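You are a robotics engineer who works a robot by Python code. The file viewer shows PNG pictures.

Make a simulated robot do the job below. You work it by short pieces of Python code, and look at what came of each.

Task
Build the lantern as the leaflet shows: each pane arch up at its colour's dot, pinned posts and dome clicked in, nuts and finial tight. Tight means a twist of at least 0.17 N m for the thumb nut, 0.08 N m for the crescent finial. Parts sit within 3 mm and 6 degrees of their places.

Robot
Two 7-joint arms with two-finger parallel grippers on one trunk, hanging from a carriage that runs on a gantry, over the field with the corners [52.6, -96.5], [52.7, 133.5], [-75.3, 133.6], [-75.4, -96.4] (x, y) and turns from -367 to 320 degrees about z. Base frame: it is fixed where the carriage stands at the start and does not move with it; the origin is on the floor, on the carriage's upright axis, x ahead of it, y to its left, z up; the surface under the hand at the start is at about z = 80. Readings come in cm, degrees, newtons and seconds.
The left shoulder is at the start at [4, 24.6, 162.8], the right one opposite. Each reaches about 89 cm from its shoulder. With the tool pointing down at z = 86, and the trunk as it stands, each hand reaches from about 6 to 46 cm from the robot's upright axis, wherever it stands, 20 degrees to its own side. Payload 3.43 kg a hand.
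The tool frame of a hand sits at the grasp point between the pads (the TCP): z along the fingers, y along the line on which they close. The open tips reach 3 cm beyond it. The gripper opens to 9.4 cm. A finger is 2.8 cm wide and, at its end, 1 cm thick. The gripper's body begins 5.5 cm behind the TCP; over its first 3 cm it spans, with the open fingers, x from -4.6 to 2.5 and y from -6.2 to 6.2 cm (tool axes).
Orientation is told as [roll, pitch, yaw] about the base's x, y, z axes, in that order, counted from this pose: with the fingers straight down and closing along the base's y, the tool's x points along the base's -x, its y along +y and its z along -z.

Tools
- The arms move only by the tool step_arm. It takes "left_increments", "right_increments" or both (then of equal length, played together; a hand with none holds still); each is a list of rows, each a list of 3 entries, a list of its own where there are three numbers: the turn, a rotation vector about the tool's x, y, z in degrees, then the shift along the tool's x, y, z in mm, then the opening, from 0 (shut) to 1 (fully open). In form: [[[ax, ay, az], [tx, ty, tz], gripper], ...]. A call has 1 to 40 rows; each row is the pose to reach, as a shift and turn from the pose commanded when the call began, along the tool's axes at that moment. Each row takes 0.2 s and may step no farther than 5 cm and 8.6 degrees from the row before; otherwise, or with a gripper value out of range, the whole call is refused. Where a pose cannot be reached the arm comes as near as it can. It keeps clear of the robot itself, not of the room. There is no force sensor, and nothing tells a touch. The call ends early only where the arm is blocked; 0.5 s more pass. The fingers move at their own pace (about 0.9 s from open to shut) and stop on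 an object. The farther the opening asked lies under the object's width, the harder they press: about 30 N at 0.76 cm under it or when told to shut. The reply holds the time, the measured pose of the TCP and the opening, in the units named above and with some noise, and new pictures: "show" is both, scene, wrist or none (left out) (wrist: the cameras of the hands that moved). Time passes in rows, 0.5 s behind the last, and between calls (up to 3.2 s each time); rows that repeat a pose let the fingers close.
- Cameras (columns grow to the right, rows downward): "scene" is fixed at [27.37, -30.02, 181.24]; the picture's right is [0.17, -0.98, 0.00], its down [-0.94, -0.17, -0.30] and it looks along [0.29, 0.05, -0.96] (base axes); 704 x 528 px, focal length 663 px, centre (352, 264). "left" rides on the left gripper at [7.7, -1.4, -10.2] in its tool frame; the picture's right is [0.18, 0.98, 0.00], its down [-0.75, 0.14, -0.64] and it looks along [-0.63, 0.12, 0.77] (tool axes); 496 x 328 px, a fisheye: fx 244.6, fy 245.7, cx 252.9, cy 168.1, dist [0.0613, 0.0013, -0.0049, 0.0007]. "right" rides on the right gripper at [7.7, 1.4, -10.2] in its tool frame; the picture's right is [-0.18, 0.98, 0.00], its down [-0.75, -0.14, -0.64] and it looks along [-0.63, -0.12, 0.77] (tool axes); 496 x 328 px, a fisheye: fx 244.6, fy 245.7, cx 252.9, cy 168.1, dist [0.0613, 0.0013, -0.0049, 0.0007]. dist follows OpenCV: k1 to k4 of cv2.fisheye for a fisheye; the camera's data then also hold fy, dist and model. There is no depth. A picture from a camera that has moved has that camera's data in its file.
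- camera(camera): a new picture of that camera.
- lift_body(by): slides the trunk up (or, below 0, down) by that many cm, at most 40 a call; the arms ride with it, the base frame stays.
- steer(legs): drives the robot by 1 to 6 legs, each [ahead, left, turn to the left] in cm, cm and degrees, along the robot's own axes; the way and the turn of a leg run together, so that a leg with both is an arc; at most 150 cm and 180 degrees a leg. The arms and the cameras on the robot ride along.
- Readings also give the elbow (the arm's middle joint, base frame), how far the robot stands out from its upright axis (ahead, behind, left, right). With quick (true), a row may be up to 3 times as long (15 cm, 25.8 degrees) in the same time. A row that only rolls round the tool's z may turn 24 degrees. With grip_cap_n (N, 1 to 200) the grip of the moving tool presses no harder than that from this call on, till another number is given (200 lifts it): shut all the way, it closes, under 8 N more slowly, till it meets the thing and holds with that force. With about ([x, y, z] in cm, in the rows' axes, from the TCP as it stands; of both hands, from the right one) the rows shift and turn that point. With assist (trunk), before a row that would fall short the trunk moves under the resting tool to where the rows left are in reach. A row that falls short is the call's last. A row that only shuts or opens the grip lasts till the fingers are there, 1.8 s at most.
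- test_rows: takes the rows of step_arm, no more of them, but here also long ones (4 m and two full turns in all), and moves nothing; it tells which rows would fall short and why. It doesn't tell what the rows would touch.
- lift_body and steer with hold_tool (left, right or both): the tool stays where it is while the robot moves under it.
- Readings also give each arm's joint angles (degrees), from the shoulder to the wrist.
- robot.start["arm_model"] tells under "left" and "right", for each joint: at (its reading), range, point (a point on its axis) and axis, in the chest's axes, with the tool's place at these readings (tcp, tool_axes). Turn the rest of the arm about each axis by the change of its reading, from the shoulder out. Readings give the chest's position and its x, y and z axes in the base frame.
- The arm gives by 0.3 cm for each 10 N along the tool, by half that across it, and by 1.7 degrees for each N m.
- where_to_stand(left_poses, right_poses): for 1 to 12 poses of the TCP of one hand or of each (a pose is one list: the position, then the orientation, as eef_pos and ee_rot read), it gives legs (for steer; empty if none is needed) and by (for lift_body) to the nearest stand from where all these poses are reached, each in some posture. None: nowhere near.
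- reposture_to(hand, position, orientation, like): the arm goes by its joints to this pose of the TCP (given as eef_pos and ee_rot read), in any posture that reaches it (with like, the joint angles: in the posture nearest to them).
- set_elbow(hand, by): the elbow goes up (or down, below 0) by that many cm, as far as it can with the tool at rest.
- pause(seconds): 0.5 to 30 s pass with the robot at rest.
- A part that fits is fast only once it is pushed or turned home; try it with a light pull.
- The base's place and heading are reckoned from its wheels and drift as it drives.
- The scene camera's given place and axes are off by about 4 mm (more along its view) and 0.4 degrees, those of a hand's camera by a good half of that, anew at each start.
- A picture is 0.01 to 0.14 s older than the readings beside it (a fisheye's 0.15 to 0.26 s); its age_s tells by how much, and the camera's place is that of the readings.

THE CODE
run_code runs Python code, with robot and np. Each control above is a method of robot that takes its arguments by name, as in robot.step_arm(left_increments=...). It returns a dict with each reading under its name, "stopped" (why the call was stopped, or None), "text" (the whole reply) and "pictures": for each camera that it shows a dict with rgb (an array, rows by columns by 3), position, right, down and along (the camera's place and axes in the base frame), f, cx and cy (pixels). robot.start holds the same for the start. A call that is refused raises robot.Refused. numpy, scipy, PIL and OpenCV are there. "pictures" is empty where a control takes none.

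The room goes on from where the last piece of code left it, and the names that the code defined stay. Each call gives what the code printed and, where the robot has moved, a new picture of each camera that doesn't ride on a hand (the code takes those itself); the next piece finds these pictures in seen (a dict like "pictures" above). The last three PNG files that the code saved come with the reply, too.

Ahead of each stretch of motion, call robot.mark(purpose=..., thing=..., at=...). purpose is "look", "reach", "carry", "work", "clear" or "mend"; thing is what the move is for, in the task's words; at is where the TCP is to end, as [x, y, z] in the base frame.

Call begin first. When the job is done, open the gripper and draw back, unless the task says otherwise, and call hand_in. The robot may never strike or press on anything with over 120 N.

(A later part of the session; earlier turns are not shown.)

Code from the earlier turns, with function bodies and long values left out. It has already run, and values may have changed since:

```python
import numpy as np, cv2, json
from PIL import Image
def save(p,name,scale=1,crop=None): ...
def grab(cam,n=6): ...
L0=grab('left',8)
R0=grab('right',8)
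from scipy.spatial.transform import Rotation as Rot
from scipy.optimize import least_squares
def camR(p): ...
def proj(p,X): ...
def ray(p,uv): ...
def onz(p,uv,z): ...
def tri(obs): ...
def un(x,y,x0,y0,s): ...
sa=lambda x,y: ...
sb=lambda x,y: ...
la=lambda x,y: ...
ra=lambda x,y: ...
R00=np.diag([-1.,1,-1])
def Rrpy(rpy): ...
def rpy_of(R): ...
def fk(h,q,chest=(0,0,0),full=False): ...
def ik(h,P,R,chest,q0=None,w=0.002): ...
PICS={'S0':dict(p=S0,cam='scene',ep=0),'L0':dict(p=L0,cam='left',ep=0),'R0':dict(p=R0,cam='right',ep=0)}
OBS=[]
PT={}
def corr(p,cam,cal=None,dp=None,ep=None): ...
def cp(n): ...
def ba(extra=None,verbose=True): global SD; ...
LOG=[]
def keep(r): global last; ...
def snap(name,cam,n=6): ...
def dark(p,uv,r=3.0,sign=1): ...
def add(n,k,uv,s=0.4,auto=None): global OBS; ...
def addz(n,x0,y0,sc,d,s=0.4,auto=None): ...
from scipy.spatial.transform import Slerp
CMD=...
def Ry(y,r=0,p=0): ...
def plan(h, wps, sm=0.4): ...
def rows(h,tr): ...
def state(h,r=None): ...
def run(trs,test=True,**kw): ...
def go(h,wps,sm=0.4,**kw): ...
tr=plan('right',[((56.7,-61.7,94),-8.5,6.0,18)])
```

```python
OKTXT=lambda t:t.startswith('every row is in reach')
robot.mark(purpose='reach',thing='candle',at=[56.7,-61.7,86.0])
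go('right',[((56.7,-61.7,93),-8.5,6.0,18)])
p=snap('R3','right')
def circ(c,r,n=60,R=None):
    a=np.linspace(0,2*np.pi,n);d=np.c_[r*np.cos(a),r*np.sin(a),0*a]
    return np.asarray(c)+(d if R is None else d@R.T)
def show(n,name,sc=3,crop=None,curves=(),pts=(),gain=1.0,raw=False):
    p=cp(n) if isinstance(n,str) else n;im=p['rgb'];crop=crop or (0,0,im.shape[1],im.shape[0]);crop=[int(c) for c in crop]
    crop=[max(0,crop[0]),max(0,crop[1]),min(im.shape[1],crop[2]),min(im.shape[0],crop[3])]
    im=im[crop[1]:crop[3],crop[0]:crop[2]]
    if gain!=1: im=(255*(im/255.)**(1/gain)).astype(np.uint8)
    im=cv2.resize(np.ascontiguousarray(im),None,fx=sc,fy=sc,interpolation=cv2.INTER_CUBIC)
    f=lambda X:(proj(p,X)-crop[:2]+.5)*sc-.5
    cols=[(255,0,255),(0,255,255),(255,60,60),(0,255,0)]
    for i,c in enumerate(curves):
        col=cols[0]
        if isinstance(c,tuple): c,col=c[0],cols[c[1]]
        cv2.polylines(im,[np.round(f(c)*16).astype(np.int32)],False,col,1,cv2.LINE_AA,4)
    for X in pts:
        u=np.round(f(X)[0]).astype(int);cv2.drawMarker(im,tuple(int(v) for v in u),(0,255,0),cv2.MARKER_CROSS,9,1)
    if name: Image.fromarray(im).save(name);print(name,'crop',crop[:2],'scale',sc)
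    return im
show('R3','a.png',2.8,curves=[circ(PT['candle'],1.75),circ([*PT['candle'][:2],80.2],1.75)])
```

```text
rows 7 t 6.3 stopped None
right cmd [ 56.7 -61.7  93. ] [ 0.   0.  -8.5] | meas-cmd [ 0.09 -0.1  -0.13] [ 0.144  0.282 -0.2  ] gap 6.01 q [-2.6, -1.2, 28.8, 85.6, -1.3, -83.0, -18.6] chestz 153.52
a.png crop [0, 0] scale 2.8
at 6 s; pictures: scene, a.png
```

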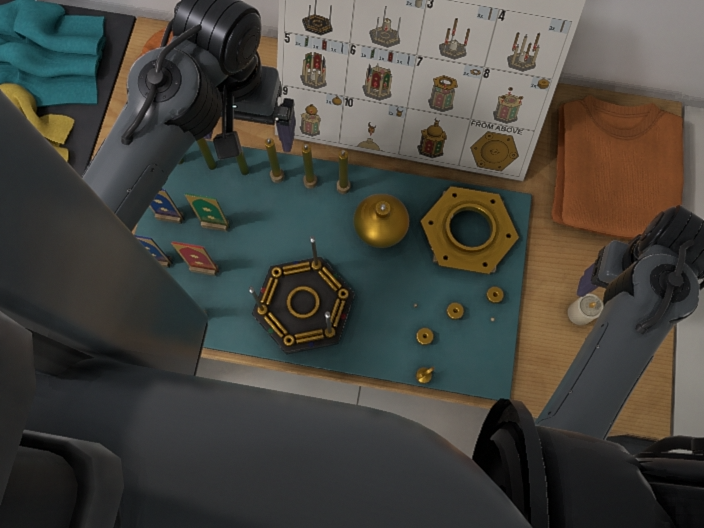

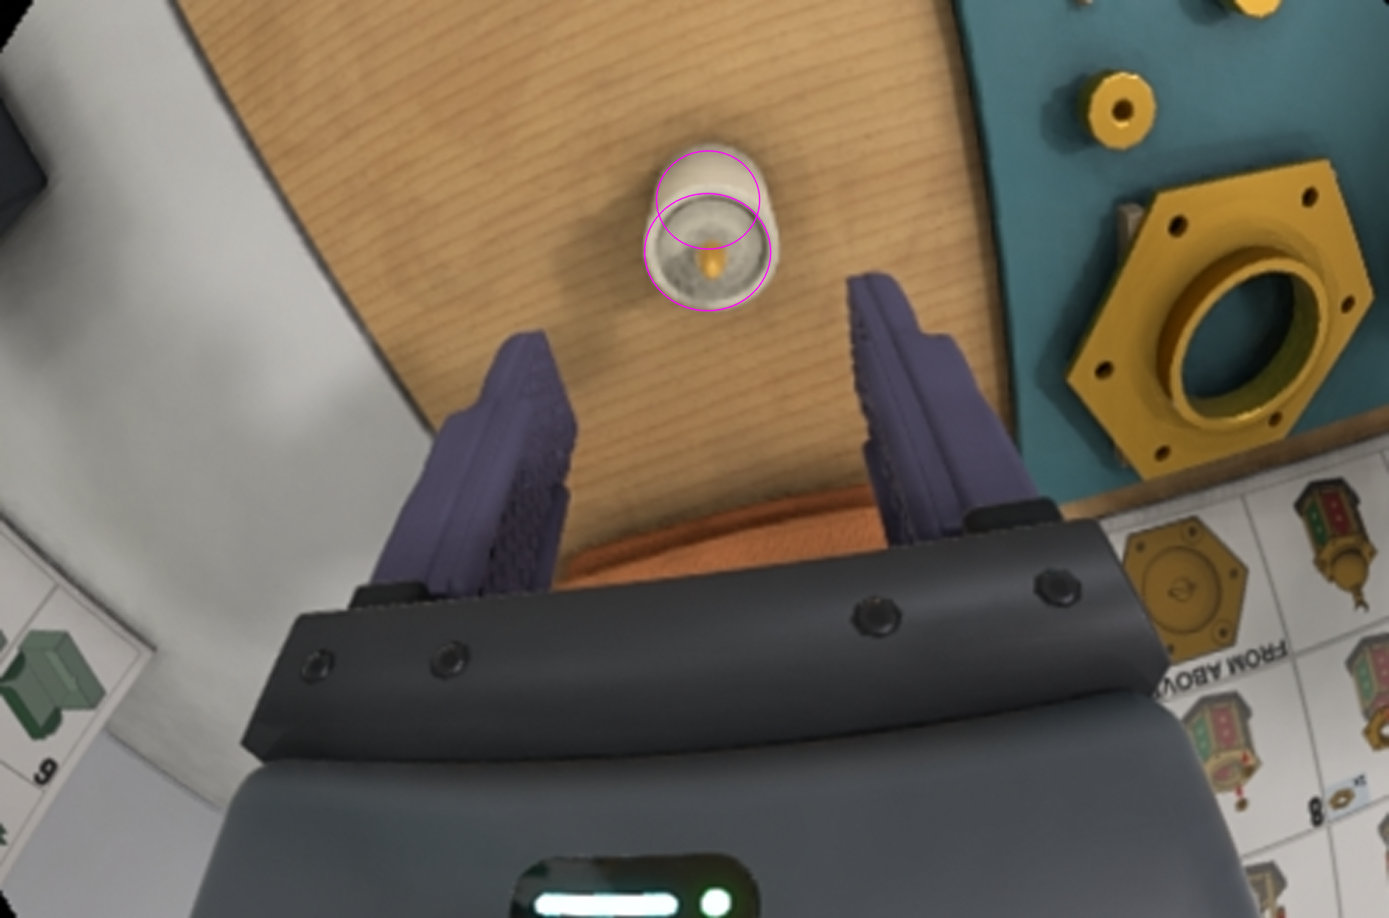

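```python
addz('R3',0,0,2.8,dict(nutA=(1122,109),h3=(1178,225),h2=(1310,196),h1=(1348,303),h4=(1104,369),h5=(1162,453),h6=(1275,418)),0.4,3)
addz('R3',0,0,2.8,dict(candle=(711,251),flame=(713,270)),0.6)
ba();print(PT['candle'],SD['candle'],PT['flame'])
c=PT['candle']
ims=[]
for n in('R3','R2','R1','S0'):
    u=proj(cp(n),c)[0];ims.append(cv2.resize(show(n,None,8,(u[0]-36,u[1]-40,u[0]+36,u[1]+32),[circ(c,1.8),circ([*c[:2],80.1],1.8)]),(576,576)))
Image.fromarray(np.vstack([np.hstack(ims[:2]),np.hstack(ims[2:])])).save('a.png')
```

```text
scene [-0.041  0.07   0.373 -0.308  0.477 -0.119] sd [0.26  0.264 0.267 0.166 0.152 0.148]
left [0.124 0.04  0.035 0.01  0.291 0.191] sd [0.182 0.174 0.175 0.155 0.146 0.135]
right [-0.137  0.075 -0.003 -0.047 -0.016 -0.005] sd [0.173 0.173 0.172 0.138 0.147 0.14 ]
ep0 [ 0.145  0.072 -0.037]
S0 rms 0.26 None []
L0 rms 0.18 [ 0.014  0.031 -0.024  0.073  0.015  0.025] []
R0 rms 0.27 [-0.01  -0.031  0.016 -0.015 -0.009 -0.016] []
L1 rms 0.15 [-0.031 -0.019 -0.014  0.     0.046 -0.065] []
R1 rms 0.34 [ 0.003  0.001 -0.001  0.017  0.023  0.008] []
L2 rms 0.21 [ 0.019 -0.005  0.038 -0.035 -0.053  0.044] []
R2 rms 0.25 [ 0.008  0.04  -0.018  0.012 -0.012  0.037] []
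R3 rms 0.21 [-0.002 -0.019  0.006 -0.017 -0.004 -0.03 ] []
[ 56.31  -61.625  85.155] [0.212 0.214 0.338] [ 56.299 -61.543  86.437]
at 6 s; pictures: a.png
```

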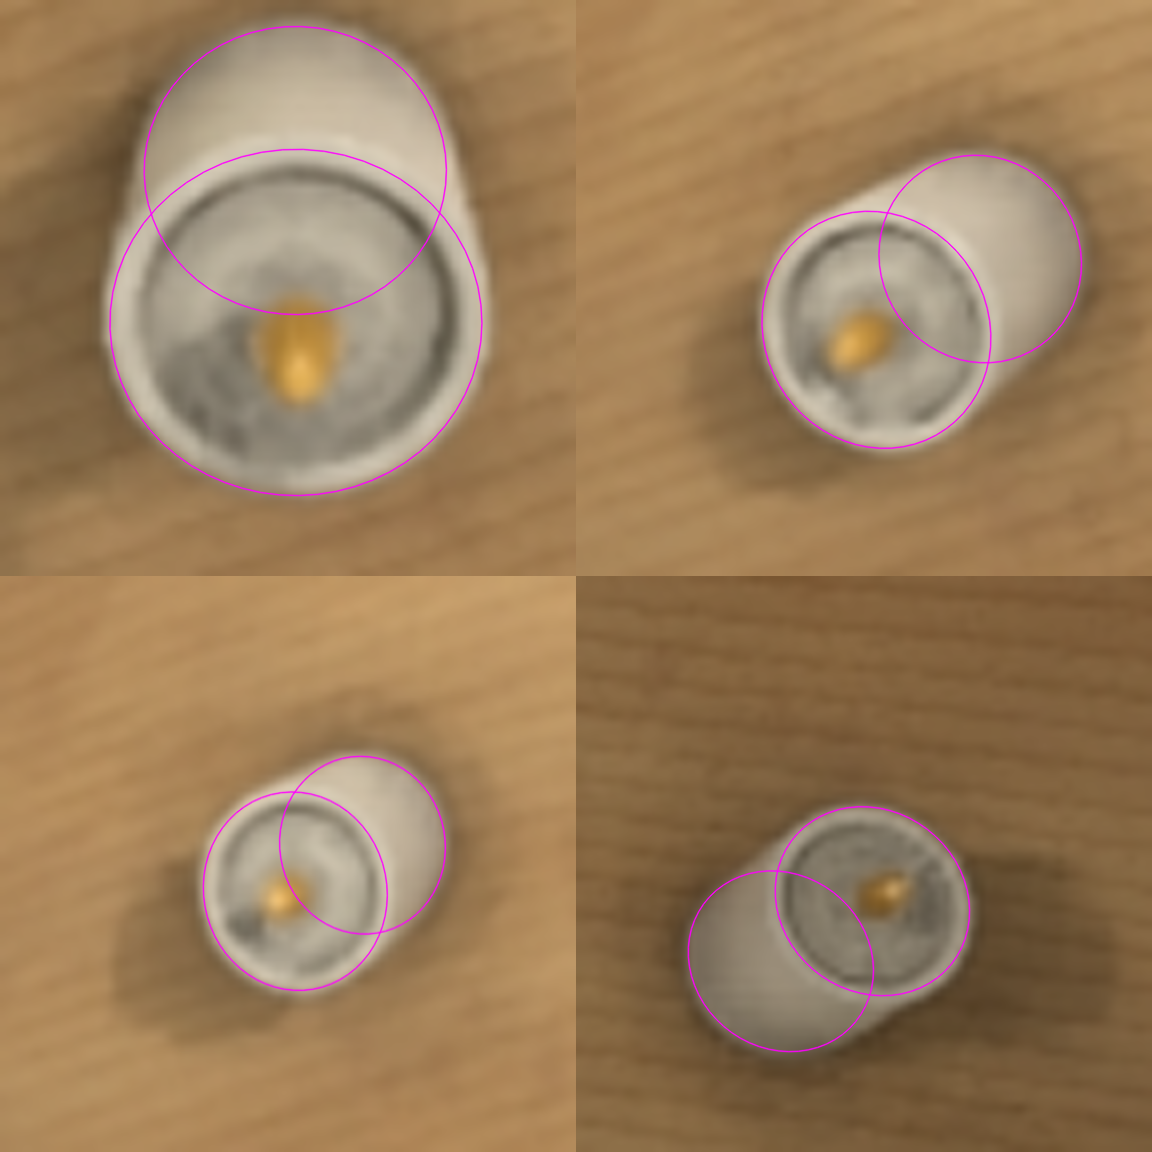

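```python
def grip(h,gap,**kw):
    P,R,g=CMD[h];return run({h:[(P,R,gap)]},test=False,**kw)
go('right',[((56.62,-61.62,86.05),None,5.4,10)])
grip('right',0,grip_cap_n=18)
snap('R4','right');show('R4','a.png',2.8)
if 3.2<last['right_finger_gap']<3.9:
    robot.mark(purpose='carry',thing='candle',at=[50.1,-19.3,88.3])
    go('right',[((56.3,-60,93),None,None,15),((51,-36,99),None,None,22),((50.05,-19.3,98),None,None,20)])
    snap('R5','right');show('R5','b.png',2.8)
```

```text
rows 6 t 8.1 stopped None
right cmd [ 56.62 -61.62  86.05] [ 0.   0.  -8.5] | meas-cmd [ 0.17 -0.1  -0.08] [ 0.282 -0.144 -0.2  ] gap 5.41 q [0.5, 0.5, 28.9, 70.5, -1.5, -71.1, -18.6] chestz 153.52
rows 1 t 9.5 stopped None
right cmd [ 56.62 -61.62  86.05] [ 0.   0.  -8.5] | meas-cmd [ 0.18 -0.1  -0.07] [ 0.282 -0.144 -0.2  ] gap 3.67 q [0.5, 0.5, 28.9, 70.5, -1.5, -71.1, -18.6] chestz 153.52
a.png crop [0, 0] scale 2.8
rows 15 t 13.0 stopped None
right cmd [ 50.05 -19.3   98.  ] [ 0.   0.  -8.5] | meas-cmd [ 0.06 -0.02 -0.24] [ 0.282 -0.144 -0.2  ] gap 3.67 q [-3.5, 4.1, -48.5, 96.1, 21.1, -90.4, 36.4] chestz 153.52
b.png crop [0, 0] scale 2.8
at 13 s; pictures: scene, a.png, b.png
```

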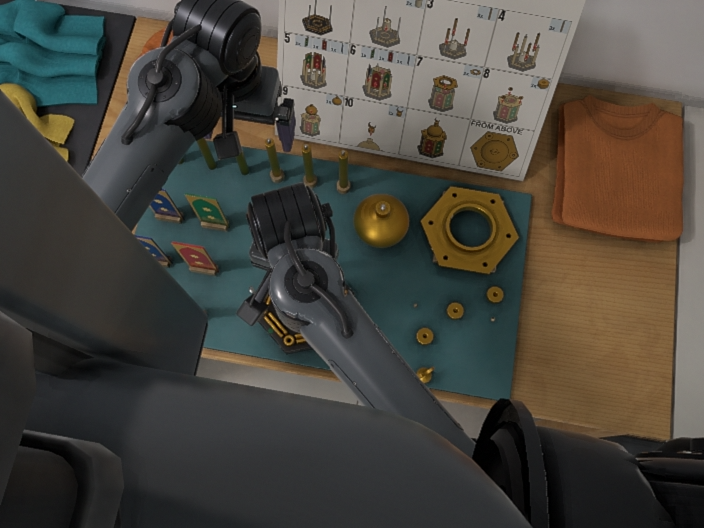

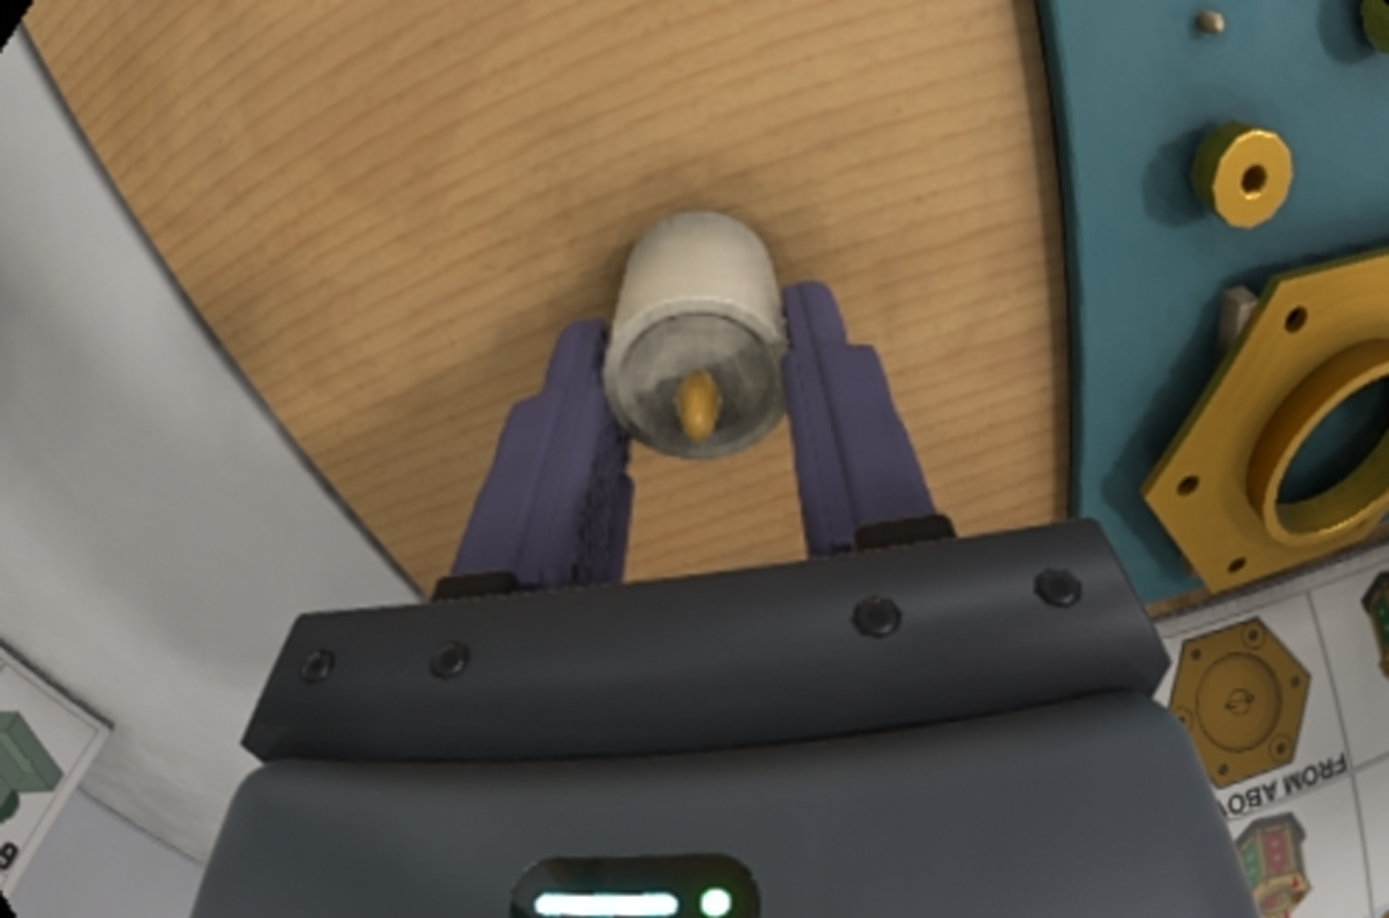

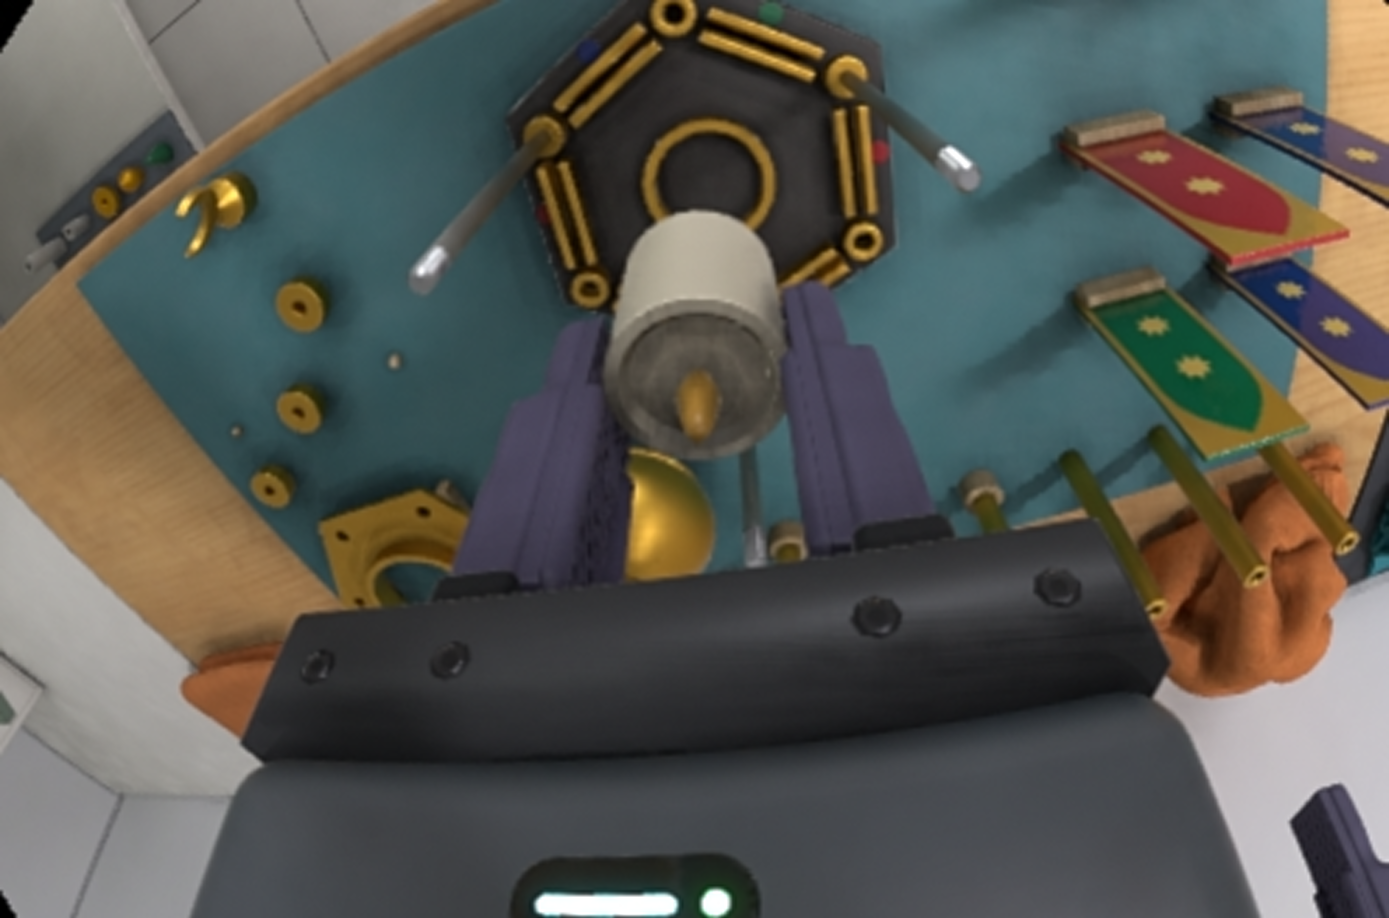

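```python
addz('R4',0,0,2.8,dict(nutA=(1253,178),h3=(1296,319),h4=(1188,484),h5=(1237,564)),0.5,4)
addz('R4',0,0,2.8,dict(candle=(696,376),crumb=(1211,21)),1.5)
addz('R5',0,0,2.8,dict(sockN=(674,14),sockFL=(863,241),sockFR=(590,289)),0.3,3.5)
addz('R5',0,0,2.8,dict(nutA=(271,487),nutB=(298,411),nutC=(299,306),h2=(423,511),h3=(342,535),sl1t=(1346,542),sl2t=(1256,574),sl3t=(1156,608)),0.5,2.2)
addz('R5',0,0,2.8,dict(rodLb=(846,77),rodRb=(543,136),rodLt=(970,180),rodRt=(421,284),r2a=(1348,233),r2b=(1227,261),g3a=(1308,427),g3b=(1206,458),crumb=(237,430),crumb2=(394,359)),0.8)
OBS=[o for o in OBS if not(o[0]=='R4' and o[1]=='candle')]
HEX=['rodFb','sockFL','rodLb','sockN','rodRb','sockFR']
def hexfit(Ps):
    Ps=np.array(Ps);c=Ps.mean(0);z=(Ps[:,0]-c[0])+1j*(Ps[:,1]-c[1]);e=np.exp(1j*np.arange(6)*np.pi/3);a=(z/e).mean()
    return c,a,np.c_[(z-a*e).real,(z-a*e).imag,Ps[:,2]-c[2]]
def extra(X):
    r=[hexfit([X[k] for k in HEX])[2].ravel()/.01,hexfit([X['h%d'%i] for i in range(1,7)])[2].ravel()/.01]
    r.append((X['ring']-np.mean([X[k] for k in HEX],0))[:2]/.01)
    for k in 'FLR': r.append((X['rod%st'%k]-X['rod%sb'%k])[:2]/.02)
    r.append([(X['rodFt']-X['rodLt'])[2]/.02,(X['rodRt']-X['rodLt'])[2]/.02,(X['sl1t']-X['sl2t'])[2]/.02,(X['sl3t']-X['sl2t'])[2]/.02,(X['pp1t']-X['pp2t'])[2]/.02,(X['pp3t']-X['pp2t'])[2]/.02])
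    return np.concatenate(r)
ba(extra)
C,a,e=hexfit([PT[k] for k in HEX]);print(C,abs(a),np.degrees(np.angle(a)));print(PT['ring'],SD['ring'],PT['rodLt'],PT['candle'])
c2,a2,e=hexfit([PT['h%d'%i] for i in range(1,7)]);print(c2,abs(a2),np.degrees(np.angle(a2)))
NOM={'left':(np.array([7.7,-1.4,-10.2]),),'right':(np.array([7.7,1.4,-10.2]),)}
def camT(h):
    p0=(L0 if h=='left' else R0);Rt=Rrpy(robot.start[h+'_ee_rot']);return Rt.T@(p0['position']-robot.start[h+'_eef_pos']),Rt.T@camR(p0)
for n in PICS:
    d=PICS[n]
    if d['cam']!='scene' and 'read' in d:
        h=d['cam'];Rt=Rrpy(d['read'][h+'_ee_rot']);print(n,Rt.T@(d['p']['position']-d['read'][h+'_eef_pos']),np.degrees(Rot.from_matrix(Rt.T@camR(d['p'])).as_rotvec()))
```

```text
scene [-0.006  0.001  0.305 -0.302  0.407 -0.225] sd [0.246 0.249 0.205 0.14  0.125 0.112]
left [0.218 0.052 0.002 0.014 0.395 0.126] sd [0.161 0.163 0.167 0.122 0.109 0.097]
right [-0.083  0.074  0.059 -0.087  0.049 -0.073] sd [0.158 0.166 0.164 0.099 0.098 0.092]
ep0 [ 0.055  0.064 -0.051]
S0 rms 0.29 None [('rodLt', [-0.3, -1.4])]
L0 rms 0.23 [ 0.024  0.032 -0.017  0.069  0.003  0.025] []
R0 rms 0.26 [-0.023 -0.031  0.042  0.002 -0.008 -0.01 ] []
L1 rms 0.20 [-0.038 -0.016 -0.012  0.001  0.05  -0.056] []
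R1 rms 0.38 [-0.011  0.009  0.002  0.028  0.052 -0.003] []
L2 rms 0.23 [ 0.015 -0.002  0.031 -0.029 -0.044  0.048] []
R2 rms 0.25 [-0.016  0.047 -0.013  0.021  0.007  0.043] []
R3 rms 0.23 [-0.016 -0.008  0.006 -0.014  0.008 -0.027] []
R4 rms 0.37 [ 0.023 -0.012 -0.016 -0.008  0.026 -0.025] []
R5 rms 0.44 [ 0.042 -0.019 -0.021 -0.041 -0.086  0.031] [('rodLt', [-0.2, -1.2]), ('rodRt', [-0.6, -1.3])]
[ 49.74  -19.131  83.379] 6.191996515504521 -8.355378294750853
[ 49.74  -19.131  83.006] [0.162 0.16  0.204] [ 47.465 -13.376  95.786] [ 56.367 -61.567  85.099]
[ 66.278 -42.67   82.081] 6.198021435656456 89.9908670647129
L1 [  7.815  -1.34  -10.168] [-33.329 -27.551  75.931]
R1 [  7.717   1.477 -10.163] [-28.893 -34.909  96.047]
L2 [  7.755  -1.531 -10.147] [-33.294 -27.574  76.033]
R2 [  7.627   1.497 -10.323] [-28.883 -34.752  96.132]
R3 [  7.571   1.548 -10.188] [-28.97  -34.921  95.947]
R4 [  7.756   1.474 -10.316] [-28.998 -34.952  96.033]
R5 [  7.676   1.476 -10.216] [-28.92  -34.822  96.11 ]
at 13 s; pictures: none, as the robot has not moved
```

```python
def toCam(n,X): p=cp(n);return (np.asarray(X)-p['position'])@camR(p)
def toW(n,c): p=cp(n);return np.asarray(c)@camR(p).T+p['position']
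ct=toW('R5',toCam('R4',PT['candle']));cb=toW('R5',toCam('R4',PT['candle']-[0,0,5.0]))
print(ct,cb,CMD['right'][0])
u=proj(cp('R5'),ct)[0]
show('R5','a.png',7,(u[0]-90,0,u[0]+90,u[1]+40),[circ(ct,1.83),circ(cb,1.83),(circ(PT['ring'],1.95),1),(circ(PT['ring'],2.45),1)]+[(circ(PT[k],.75),1) for k in HEX])
for n in PICS:
    d=PICS[n]
    if d['cam']!='scene' and 'read' in d:
        h=d['cam'];rd=d['read'];A=np.array(rd['chest axes']).T
        P,T=fk(h,rd[h+'_joint angles']);P=Ry(.167)@R00@P+[20.3,-19.55,rd['chest position'][2]];T=Ry(.167)@R00@T
        s='fk %s fk-read %s'%(T.T@(d['p']['position']-P),P-rd[h+'_eef_pos'])
        if 'cmd' in rd: c=rd['cmd'][h];s+=' cmd %s %s'%(c[1].T@(d['p']['position']-c[0]),c[1].T@(cp(n)['position']-c[0]))
        print(n,s)
```

```text
[ 49.775 -19.173  96.771] [ 49.774 -19.169  91.771] [ 50.05 -19.3   98.  ]
a.png crop [164, 0] scale 7
L1 fk [  7.639  -1.479 -10.108] fk-read [-0.177  0.16   0.062]
R1 fk [  7.66    1.486 -10.13 ] fk-read [-0.067 -0.014  0.027]
L2 fk [  7.614  -1.58  -10.196] fk-read [-0.14   0.078 -0.043]
R2 fk [  7.55    1.326 -10.269] fk-read [-0.103  0.179  0.034]
R3 fk [  7.433   1.531 -10.196] fk-read [-0.13   0.019  0.001] cmd [  7.409   1.471 -10.1  ] [  7.346   1.362 -10.107]
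R4 fk [  7.588   1.463 -10.231] fk-read [-0.153  0.022  0.097] cmd [  7.576   1.375 -10.24 ] [  7.474   1.268 -10.226]
R5 fk [  7.555   1.367 -10.156] fk-read [-0.094  0.129  0.066] cmd [ 7.626  1.439 -9.97 ] [ 7.505  1.327 -9.95 ]
at 13 s; pictures: a.png
```

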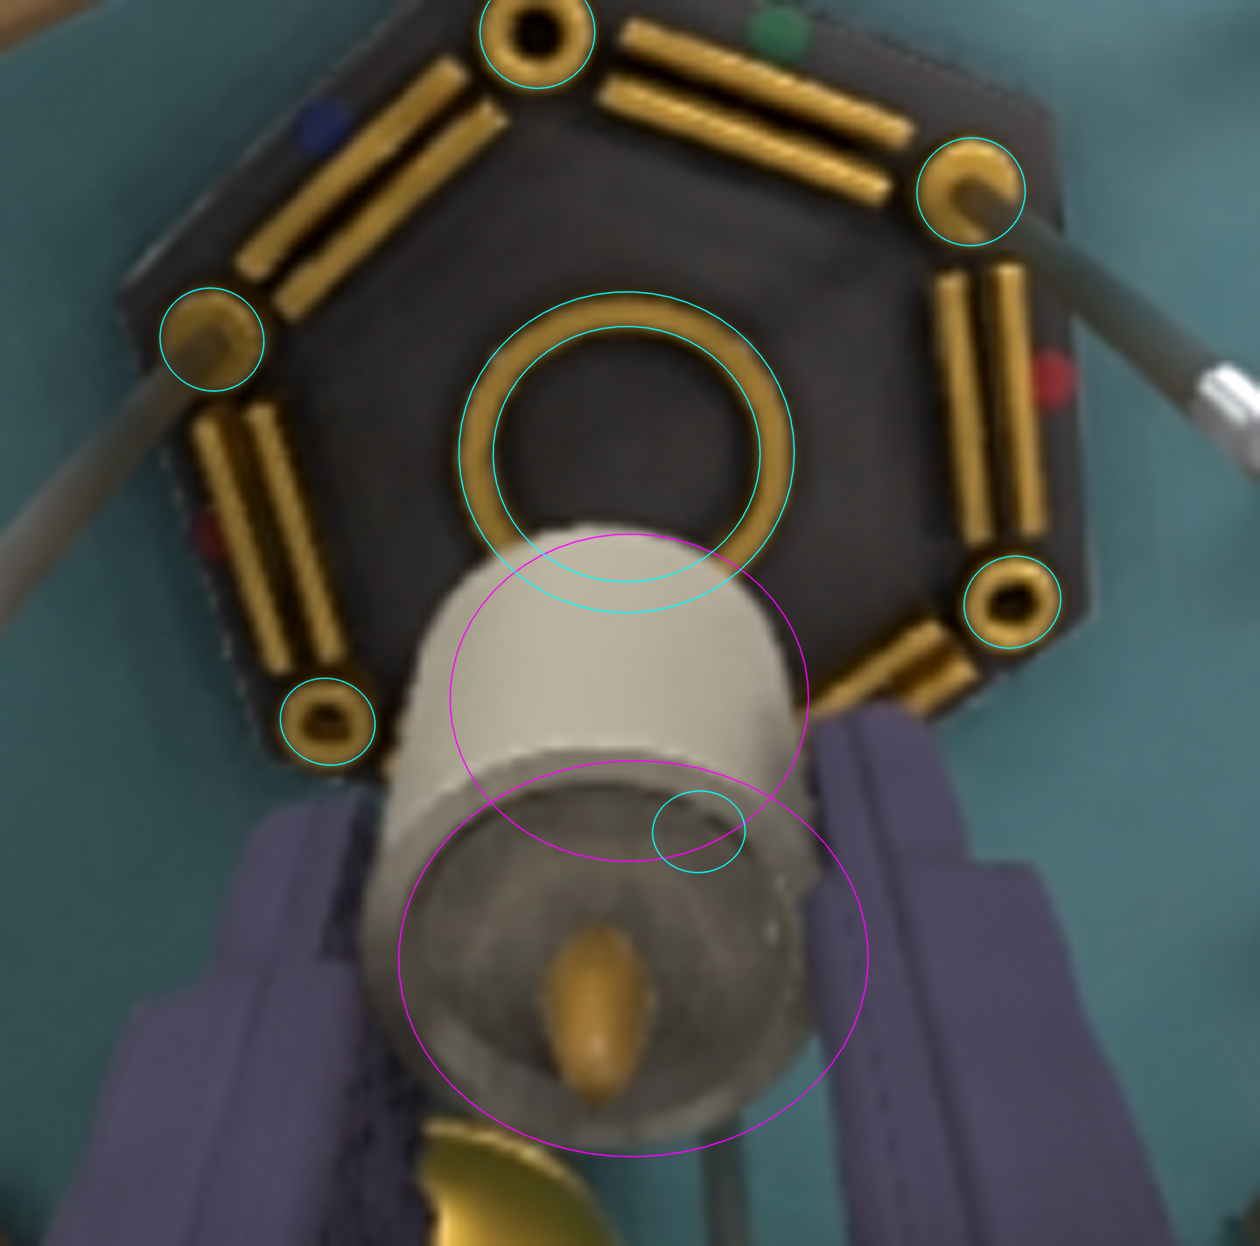

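```python
def samp(p,uv):
    return cv2.remap(p['rgb'].astype(np.float32),uv[...,0].astype(np.float32),uv[...,1].astype(np.float32),cv2.INTER_CUBIC)
def lin(v): return (np.clip(v,0,255)/255.)**1.0*255
def edges(p,X,w=2.5):
    uv=proj(p,X);t=np.gradient(uv,axis=0);t/=np.linalg.norm(t,axis=1)[:,None];nn=np.c_[t[:,1],-t[:,0]]
    s=np.arange(-w-.5,w+.51,.125);v=samp(p,uv[:,None]+s[None,:,None]*nn[:,None]);g=np.linalg.norm(v[:,8:]-v[:,:-8],axis=2);s=s[4:-4]
    i=g.argmax(1);ok=(i>0)&(i<len(s)-1)&(g.max(1)>6)
    wv=np.clip(g-.7*g.max(1)[:,None],0,None)*(np.abs(s[None]-s[i][:,None])<1.0);d=(wv*s).sum(1)/np.maximum(wv.sum(1),1e-9)
    return uv+d[:,None]*nn,nn,ok
def arc(c,r,a0,a1,n=20):
    a=np.radians(np.linspace(a0,a1,n));return np.asarray(c)+np.c_[r*np.cos(a),r*np.sin(a),0*a]
def sil(p,A,B,r,side,t0=0,t1=1,n=15):
    A=np.asarray(A,float);B=np.asarray(B,float);d=(B-A)/np.linalg.norm(B-A);v=p['position']-A;v=v-d*(v@d);D=np.linalg.norm(v);v/=D;w=np.cross(d,v)
    o=r*(r/D*v+side*np.sqrt(1-(r/D)**2)*w);return A+o+np.linspace(t0,t1,n)[:,None]*(B-A)
def efit(model,x0,prior=None,ws=(4,2.5,1.5),verbose=True):
    # model(x)-> list of (pic, X)
    x=np.array(x0,float);x00=x.copy()
    for w in ws:
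        E=[edges(p,X,w) for p,X in model(x)]
        def f(x):
            r=[(((proj(p,X)-u)*nn).sum(1))[ok]/.3 for (p,X),(u,nn,ok) in zip(model(x),E)]
            if prior is not None: r.append((x-x00)/prior*2)
            return np.concatenate(r)
        s=least_squares(f,x,loss='soft_l1');x=s.x
    if verbose: print('fit',x,'n',len(s.fun),'med px %.2f'%(np.median(np.abs(s.fun))*.3))
    return x
p=cp('R5')
def mod(x):
    t=np.array([x[0],x[1],ct[2]+x[3]]);b=t-[0,0,5.0]
    return [(p,arc(b,x[2],110,240)),(p,arc(t,x[2],-50,35)),(p,sil(p,t,b,x[2],1,.3,.9)),(p,sil(p,t,b,x[2],-1,.5,.9))]
xc=efit(mod,[49.68,-19.42,1.83,0],prior=np.array([1,1,.1,.05]))
def mod2(x): c=[x[0],x[1],PT['ring'][2]];return [(p,arc(c,x[2],50,290,40)),(p,arc(c,x[3],50,290,40))]
xr=efit(mod2,[*PT['ring'][:2],1.92,2.42],ws=(1.5,1.2))
show('R5','a.png',7,(u[0]-90,0,u[0]+90,u[1]+40),[X for _,X in mod(xc)]+[(X,1) for _,X in mod2(xr)])
print('shift',xr[:2]-xc[:2])
```

```text
fit [ 49.679 -19.458   1.887  -0.137] n 72 med px 0.21
fit [ 49.795 -19.168   1.991   2.41 ] n 80 med px 0.13
a.png crop [164, 0] scale 7
shift [0.116 0.289]
at 13 s; pictures: a.png
```

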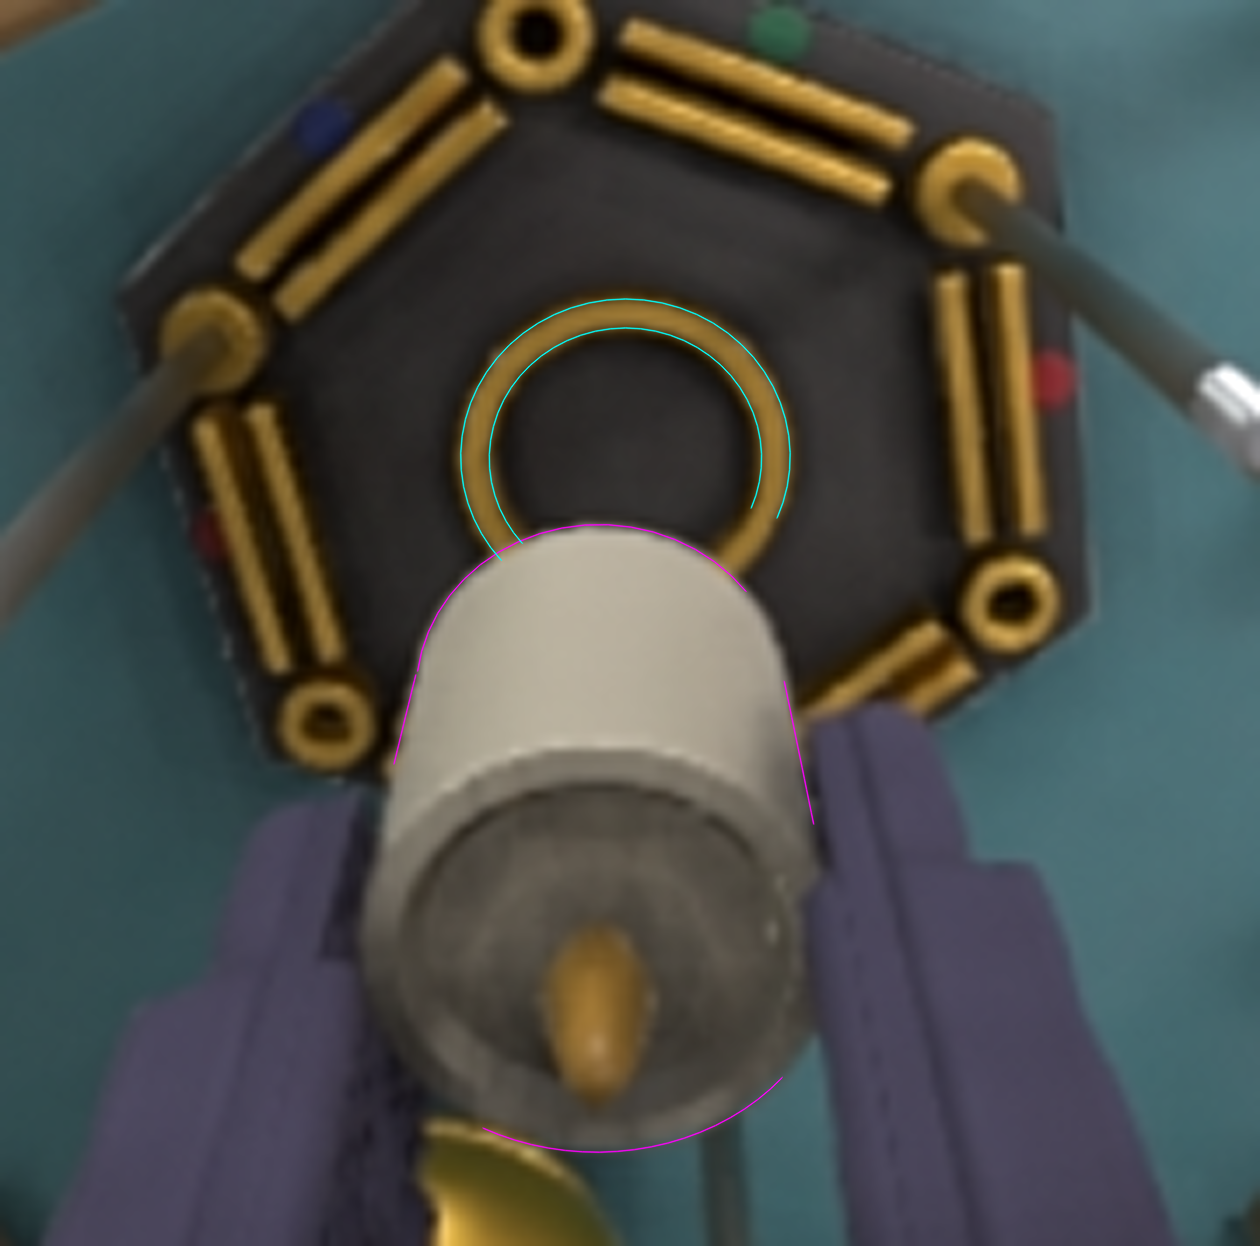

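```python
go('right',[((50.15,-19.01,97),None,None,8),((50.15,-19.01,90.1),None,None,10)])
snap('R6','right')
addz
p=cp('R6');ct6=toW('R6',toCam('R5',[xc[0],xc[1],ct[2]+xc[3]]));print(ct6)
show('R6','a.png',2.8,None,[circ(ct6-[0,0,5],1.87),(circ(PT['ring'],1.98),1),(circ(PT['ring'],2.42),1)]+[(circ(PT[k],.75),1) for k in HEX])
```

```text
rows 7 t 14.9 stopped None
right cmd [ 50.15 -19.01  90.1 ] [ 0.   0.  -8.5] | meas-cmd [ 0.13 -0.04 -0.18] [ 0.198 -0.03  -0.1  ] gap 3.67 q [-4.6, -1.2, -43.0, 80.6, 17.8, -77.3, 34.3] chestz 153.52
[ 49.958 -19.091  88.99 ]
a.png crop [0, 0] scale 2.8
at 15 s; pictures: scene, a.png
```

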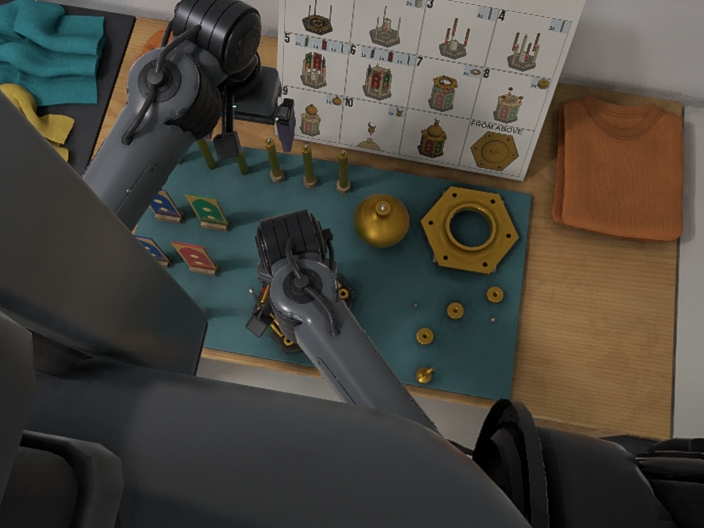

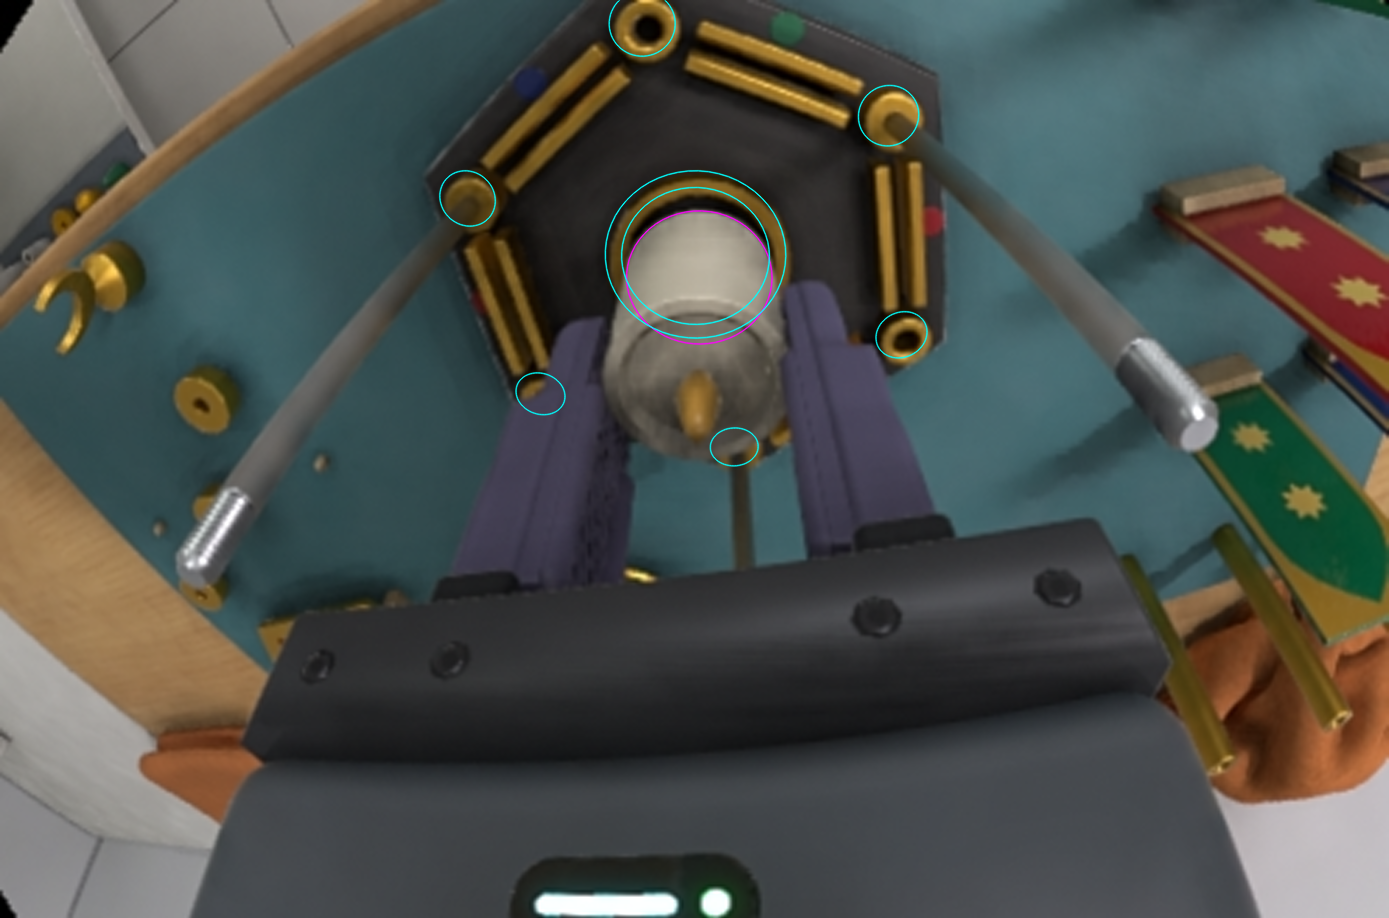

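```python
addz('R6',0,0,2.8,dict(sockN=(647,28),sockFL=(905,340)),0.3,4.5)
addz('R6',0,0,2.8,dict(nutC=(201,405),sl2t=(1337,718),sl3t=(1221,764)),0.6,2.2)
addz('R6',0,0,2.8,dict(rodLb=(893,118),rodRb=(470,201),rodLt=(1197,432),rodRt=(192,574),crumb=(158,528),crumb2=(320,463)),0.7)
OBS=[o if not(o[1] in('rodLt','rodRt','rodFt') and o[0]!='R6') else (o[0],o[1],o[2],1.5) for o in OBS]
ba(extra)
C,a,e=hexfit([PT[k] for k in HEX]);print(C,abs(a),np.degrees(np.angle(a)),PT['rodLt'])
ct6=toW('R6',toCam('R4',PT['candle']));p=cp('R6');ct=ct6
xc=efit(mod,[ct[0]-.1,ct[1]-.28,1.87,0],prior=np.array([1,1,.05,.02]))
def mod2(x): c=[x[0],x[1],PT['ring'][2]];return [(p,arc(c,x[2],80,265,40))]
xr=efit(mod2,[*PT['ring'][:2],2.42],ws=(1.5,1.2))
print(ct,PT['ring'],'shift',C[:2]-xc[:2],xr[:2]-xc[:2])
show('R6','a.png',6,(140,0,350,170),[X for _,X in mod(xc)]+[(X,1) for _,X in mod2(xr)]+[(circ(PT[k],.75),1) for k in HEX],gain=1.4)
```

```text
auto far R6 sl2t [1.471 1.033]
auto far R6 sl3t [1.602 0.274]
scene [ 0.01   0.115  0.262 -0.208  0.415 -0.159] sd [0.259 0.258 0.199 0.148 0.136 0.104]
left [ 0.227  0.115  0.024 -0.021  0.35   0.175] sd [0.159 0.162 0.166 0.123 0.105 0.091]
right [-0.09   0.057  0.067 -0.161  0.033 -0.008] sd [0.158 0.166 0.164 0.089 0.09  0.08 ]
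ep0 [ 0.065  0.108 -0.064]
S0 rms 0.32 None [('rodLt', [-0.2, -1.7])]
L0 rms 0.28 [ 0.023  0.034 -0.022  0.063  0.003  0.029] []
R0 rms 0.26 [-0.02  -0.031  0.053  0.001 -0.001 -0.012] []
L1 rms 0.20 [-0.038 -0.016 -0.008  0.003  0.049 -0.061] []
R1 rms 0.42 [-0.019  0.01   0.013  0.035  0.051  0.003] [('pp3t', [0.1, 1.3])]
L2 rms 0.23 [ 0.018 -0.003  0.034 -0.024 -0.047  0.043] []
R2 rms 0.25 [-0.012  0.052 -0.005  0.029  0.002  0.039] []
R3 rms 0.24 [-0.012  0.001  0.013 -0.004  0.006 -0.03 ] []
R4 rms 0.43 [ 0.032 -0.004 -0.006 -0.001  0.022 -0.028] []
R5 rms 0.38 [ 0.101  0.021  0.011 -0.03  -0.062  0.021] []
R6 rms 0.43 [-0.071 -0.064 -0.078 -0.041 -0.025  0.01 ] []
[ 49.811 -19.094  83.376] 6.201382278008252 -8.458653924926523 [ 47.548 -13.354  95.864]
fit [ 49.832 -19.142   1.859  -0.004] n 73 med px 0.14
fit [ 49.934 -19.175   2.429] n 40 med px 0.11
[ 50.003 -18.887  89.019] [ 49.812 -19.095  83.005] shift [-0.02   0.047] [ 0.102 -0.033]
a.png crop [140, 0] scale 6
at 15 s; pictures: a.png
```

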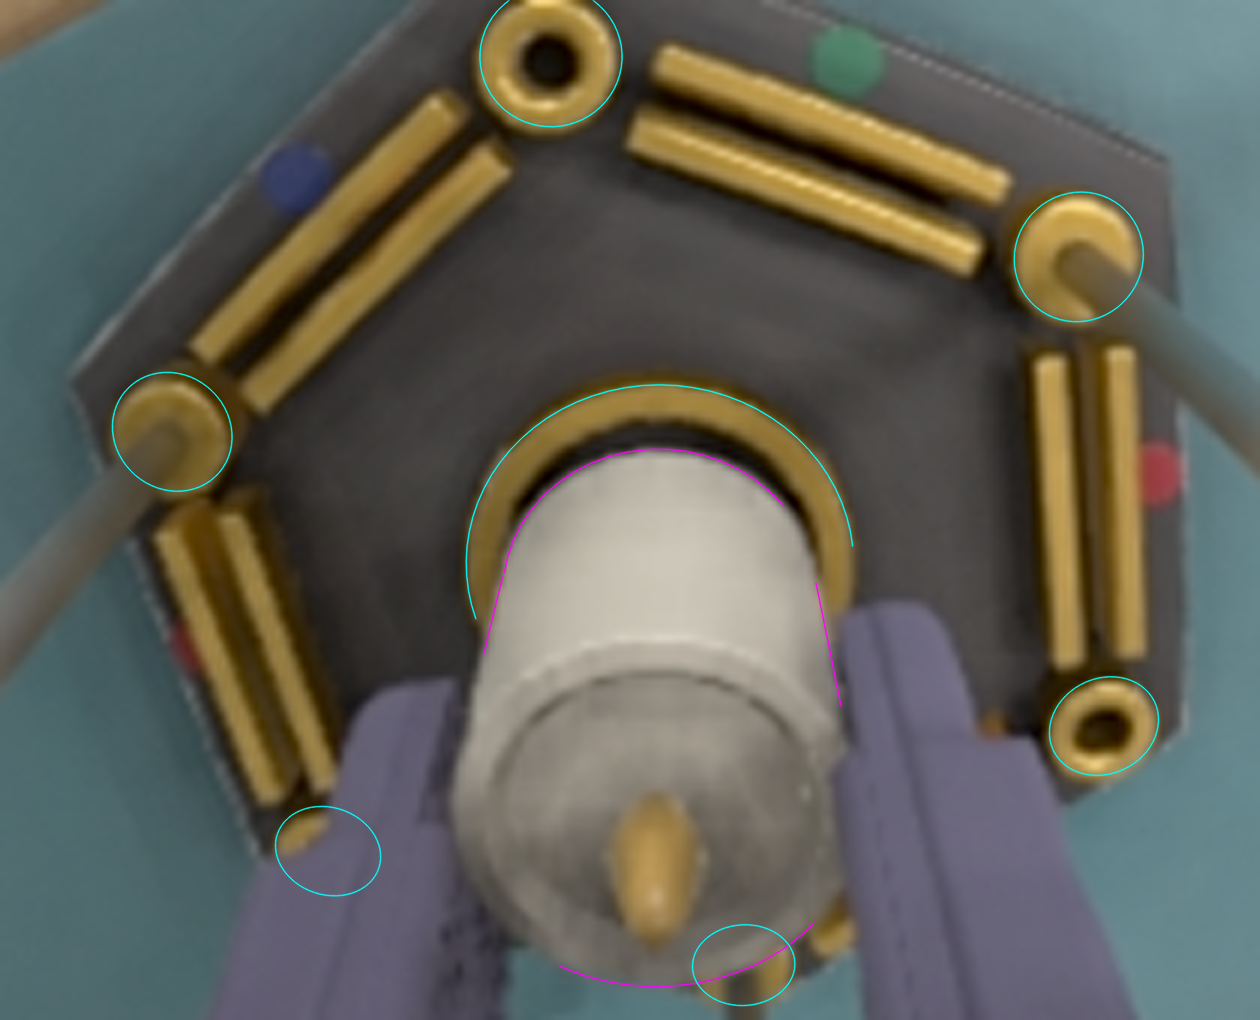

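```python
addz('R5',0,0,2.8,dict(dotG=(770,13),dotB=(589,49)),0.5);addz('R6',140,0,6,dict(dotG=(848,61),dotB=(297,178),dotRL=(1149,473)),0.4)
addz('S0',240,230,8,dict(dotG=(243,806),dotB=(569,913),dotRR=(828,690)),0.4);addz('L0',0,0,5,dict(dotG=(566,106),dotRL=(629,271)),0.5);addz('R0',170,30,4.5,dict(dotB=(647,123),dotRR=(555,264)),0.5)
ba(extra,False);print([(k,PT[k]) for k in('dotG','dotB','dotRL','dotRR')])
zf=np.mean([PT[k][2] for k in('dotG','dotB','dotRL','dotRR')]);print(zf,84.0-zf)
```

```text
[('dotG', array([ 44.814, -15.133,  82.282])), ('dotB', array([ 43.867, -21.478,  82.465])), ('dotRL', array([ 50.836, -12.792,  82.201])), ('dotRR', array([ 48.79 , -25.512,  82.829]))]
82.44442814747282 1.55557185252718
at 15 s; pictures: none, as the robot has not moved
```

```python
go('right',[((50.18,-19.0,88.35),None,None,3)])
snap('R7','right');show('R7','a.png',6,(140,0,350,170),gain=1.4)
def cammc(n):
    d=PICS[n];h=d['cam'];c=d['read']['cmd'][h];return c[1].T@(d['p']['position']-c[0])
print(cammc('R6'),cammc('R7'))
```

```text
rows 5 t 16.1 stopped None
right cmd [ 50.18 -19.    88.35] [ 0.   0.  -8.5] | meas-cmd [ 0.1  -0.13  0.3 ] [ 0.   0.  -0.2] gap 3.67 q [-4.3, -2.3, -41.9, 77.1, 17.0, -74.8, 34.1] chestz 153.53
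a.png crop [140, 0] scale 6
[  7.395   1.514 -10.22 ] [  7.594   1.423 -10.42 ]
at 16 s; pictures: scene, a.png
```

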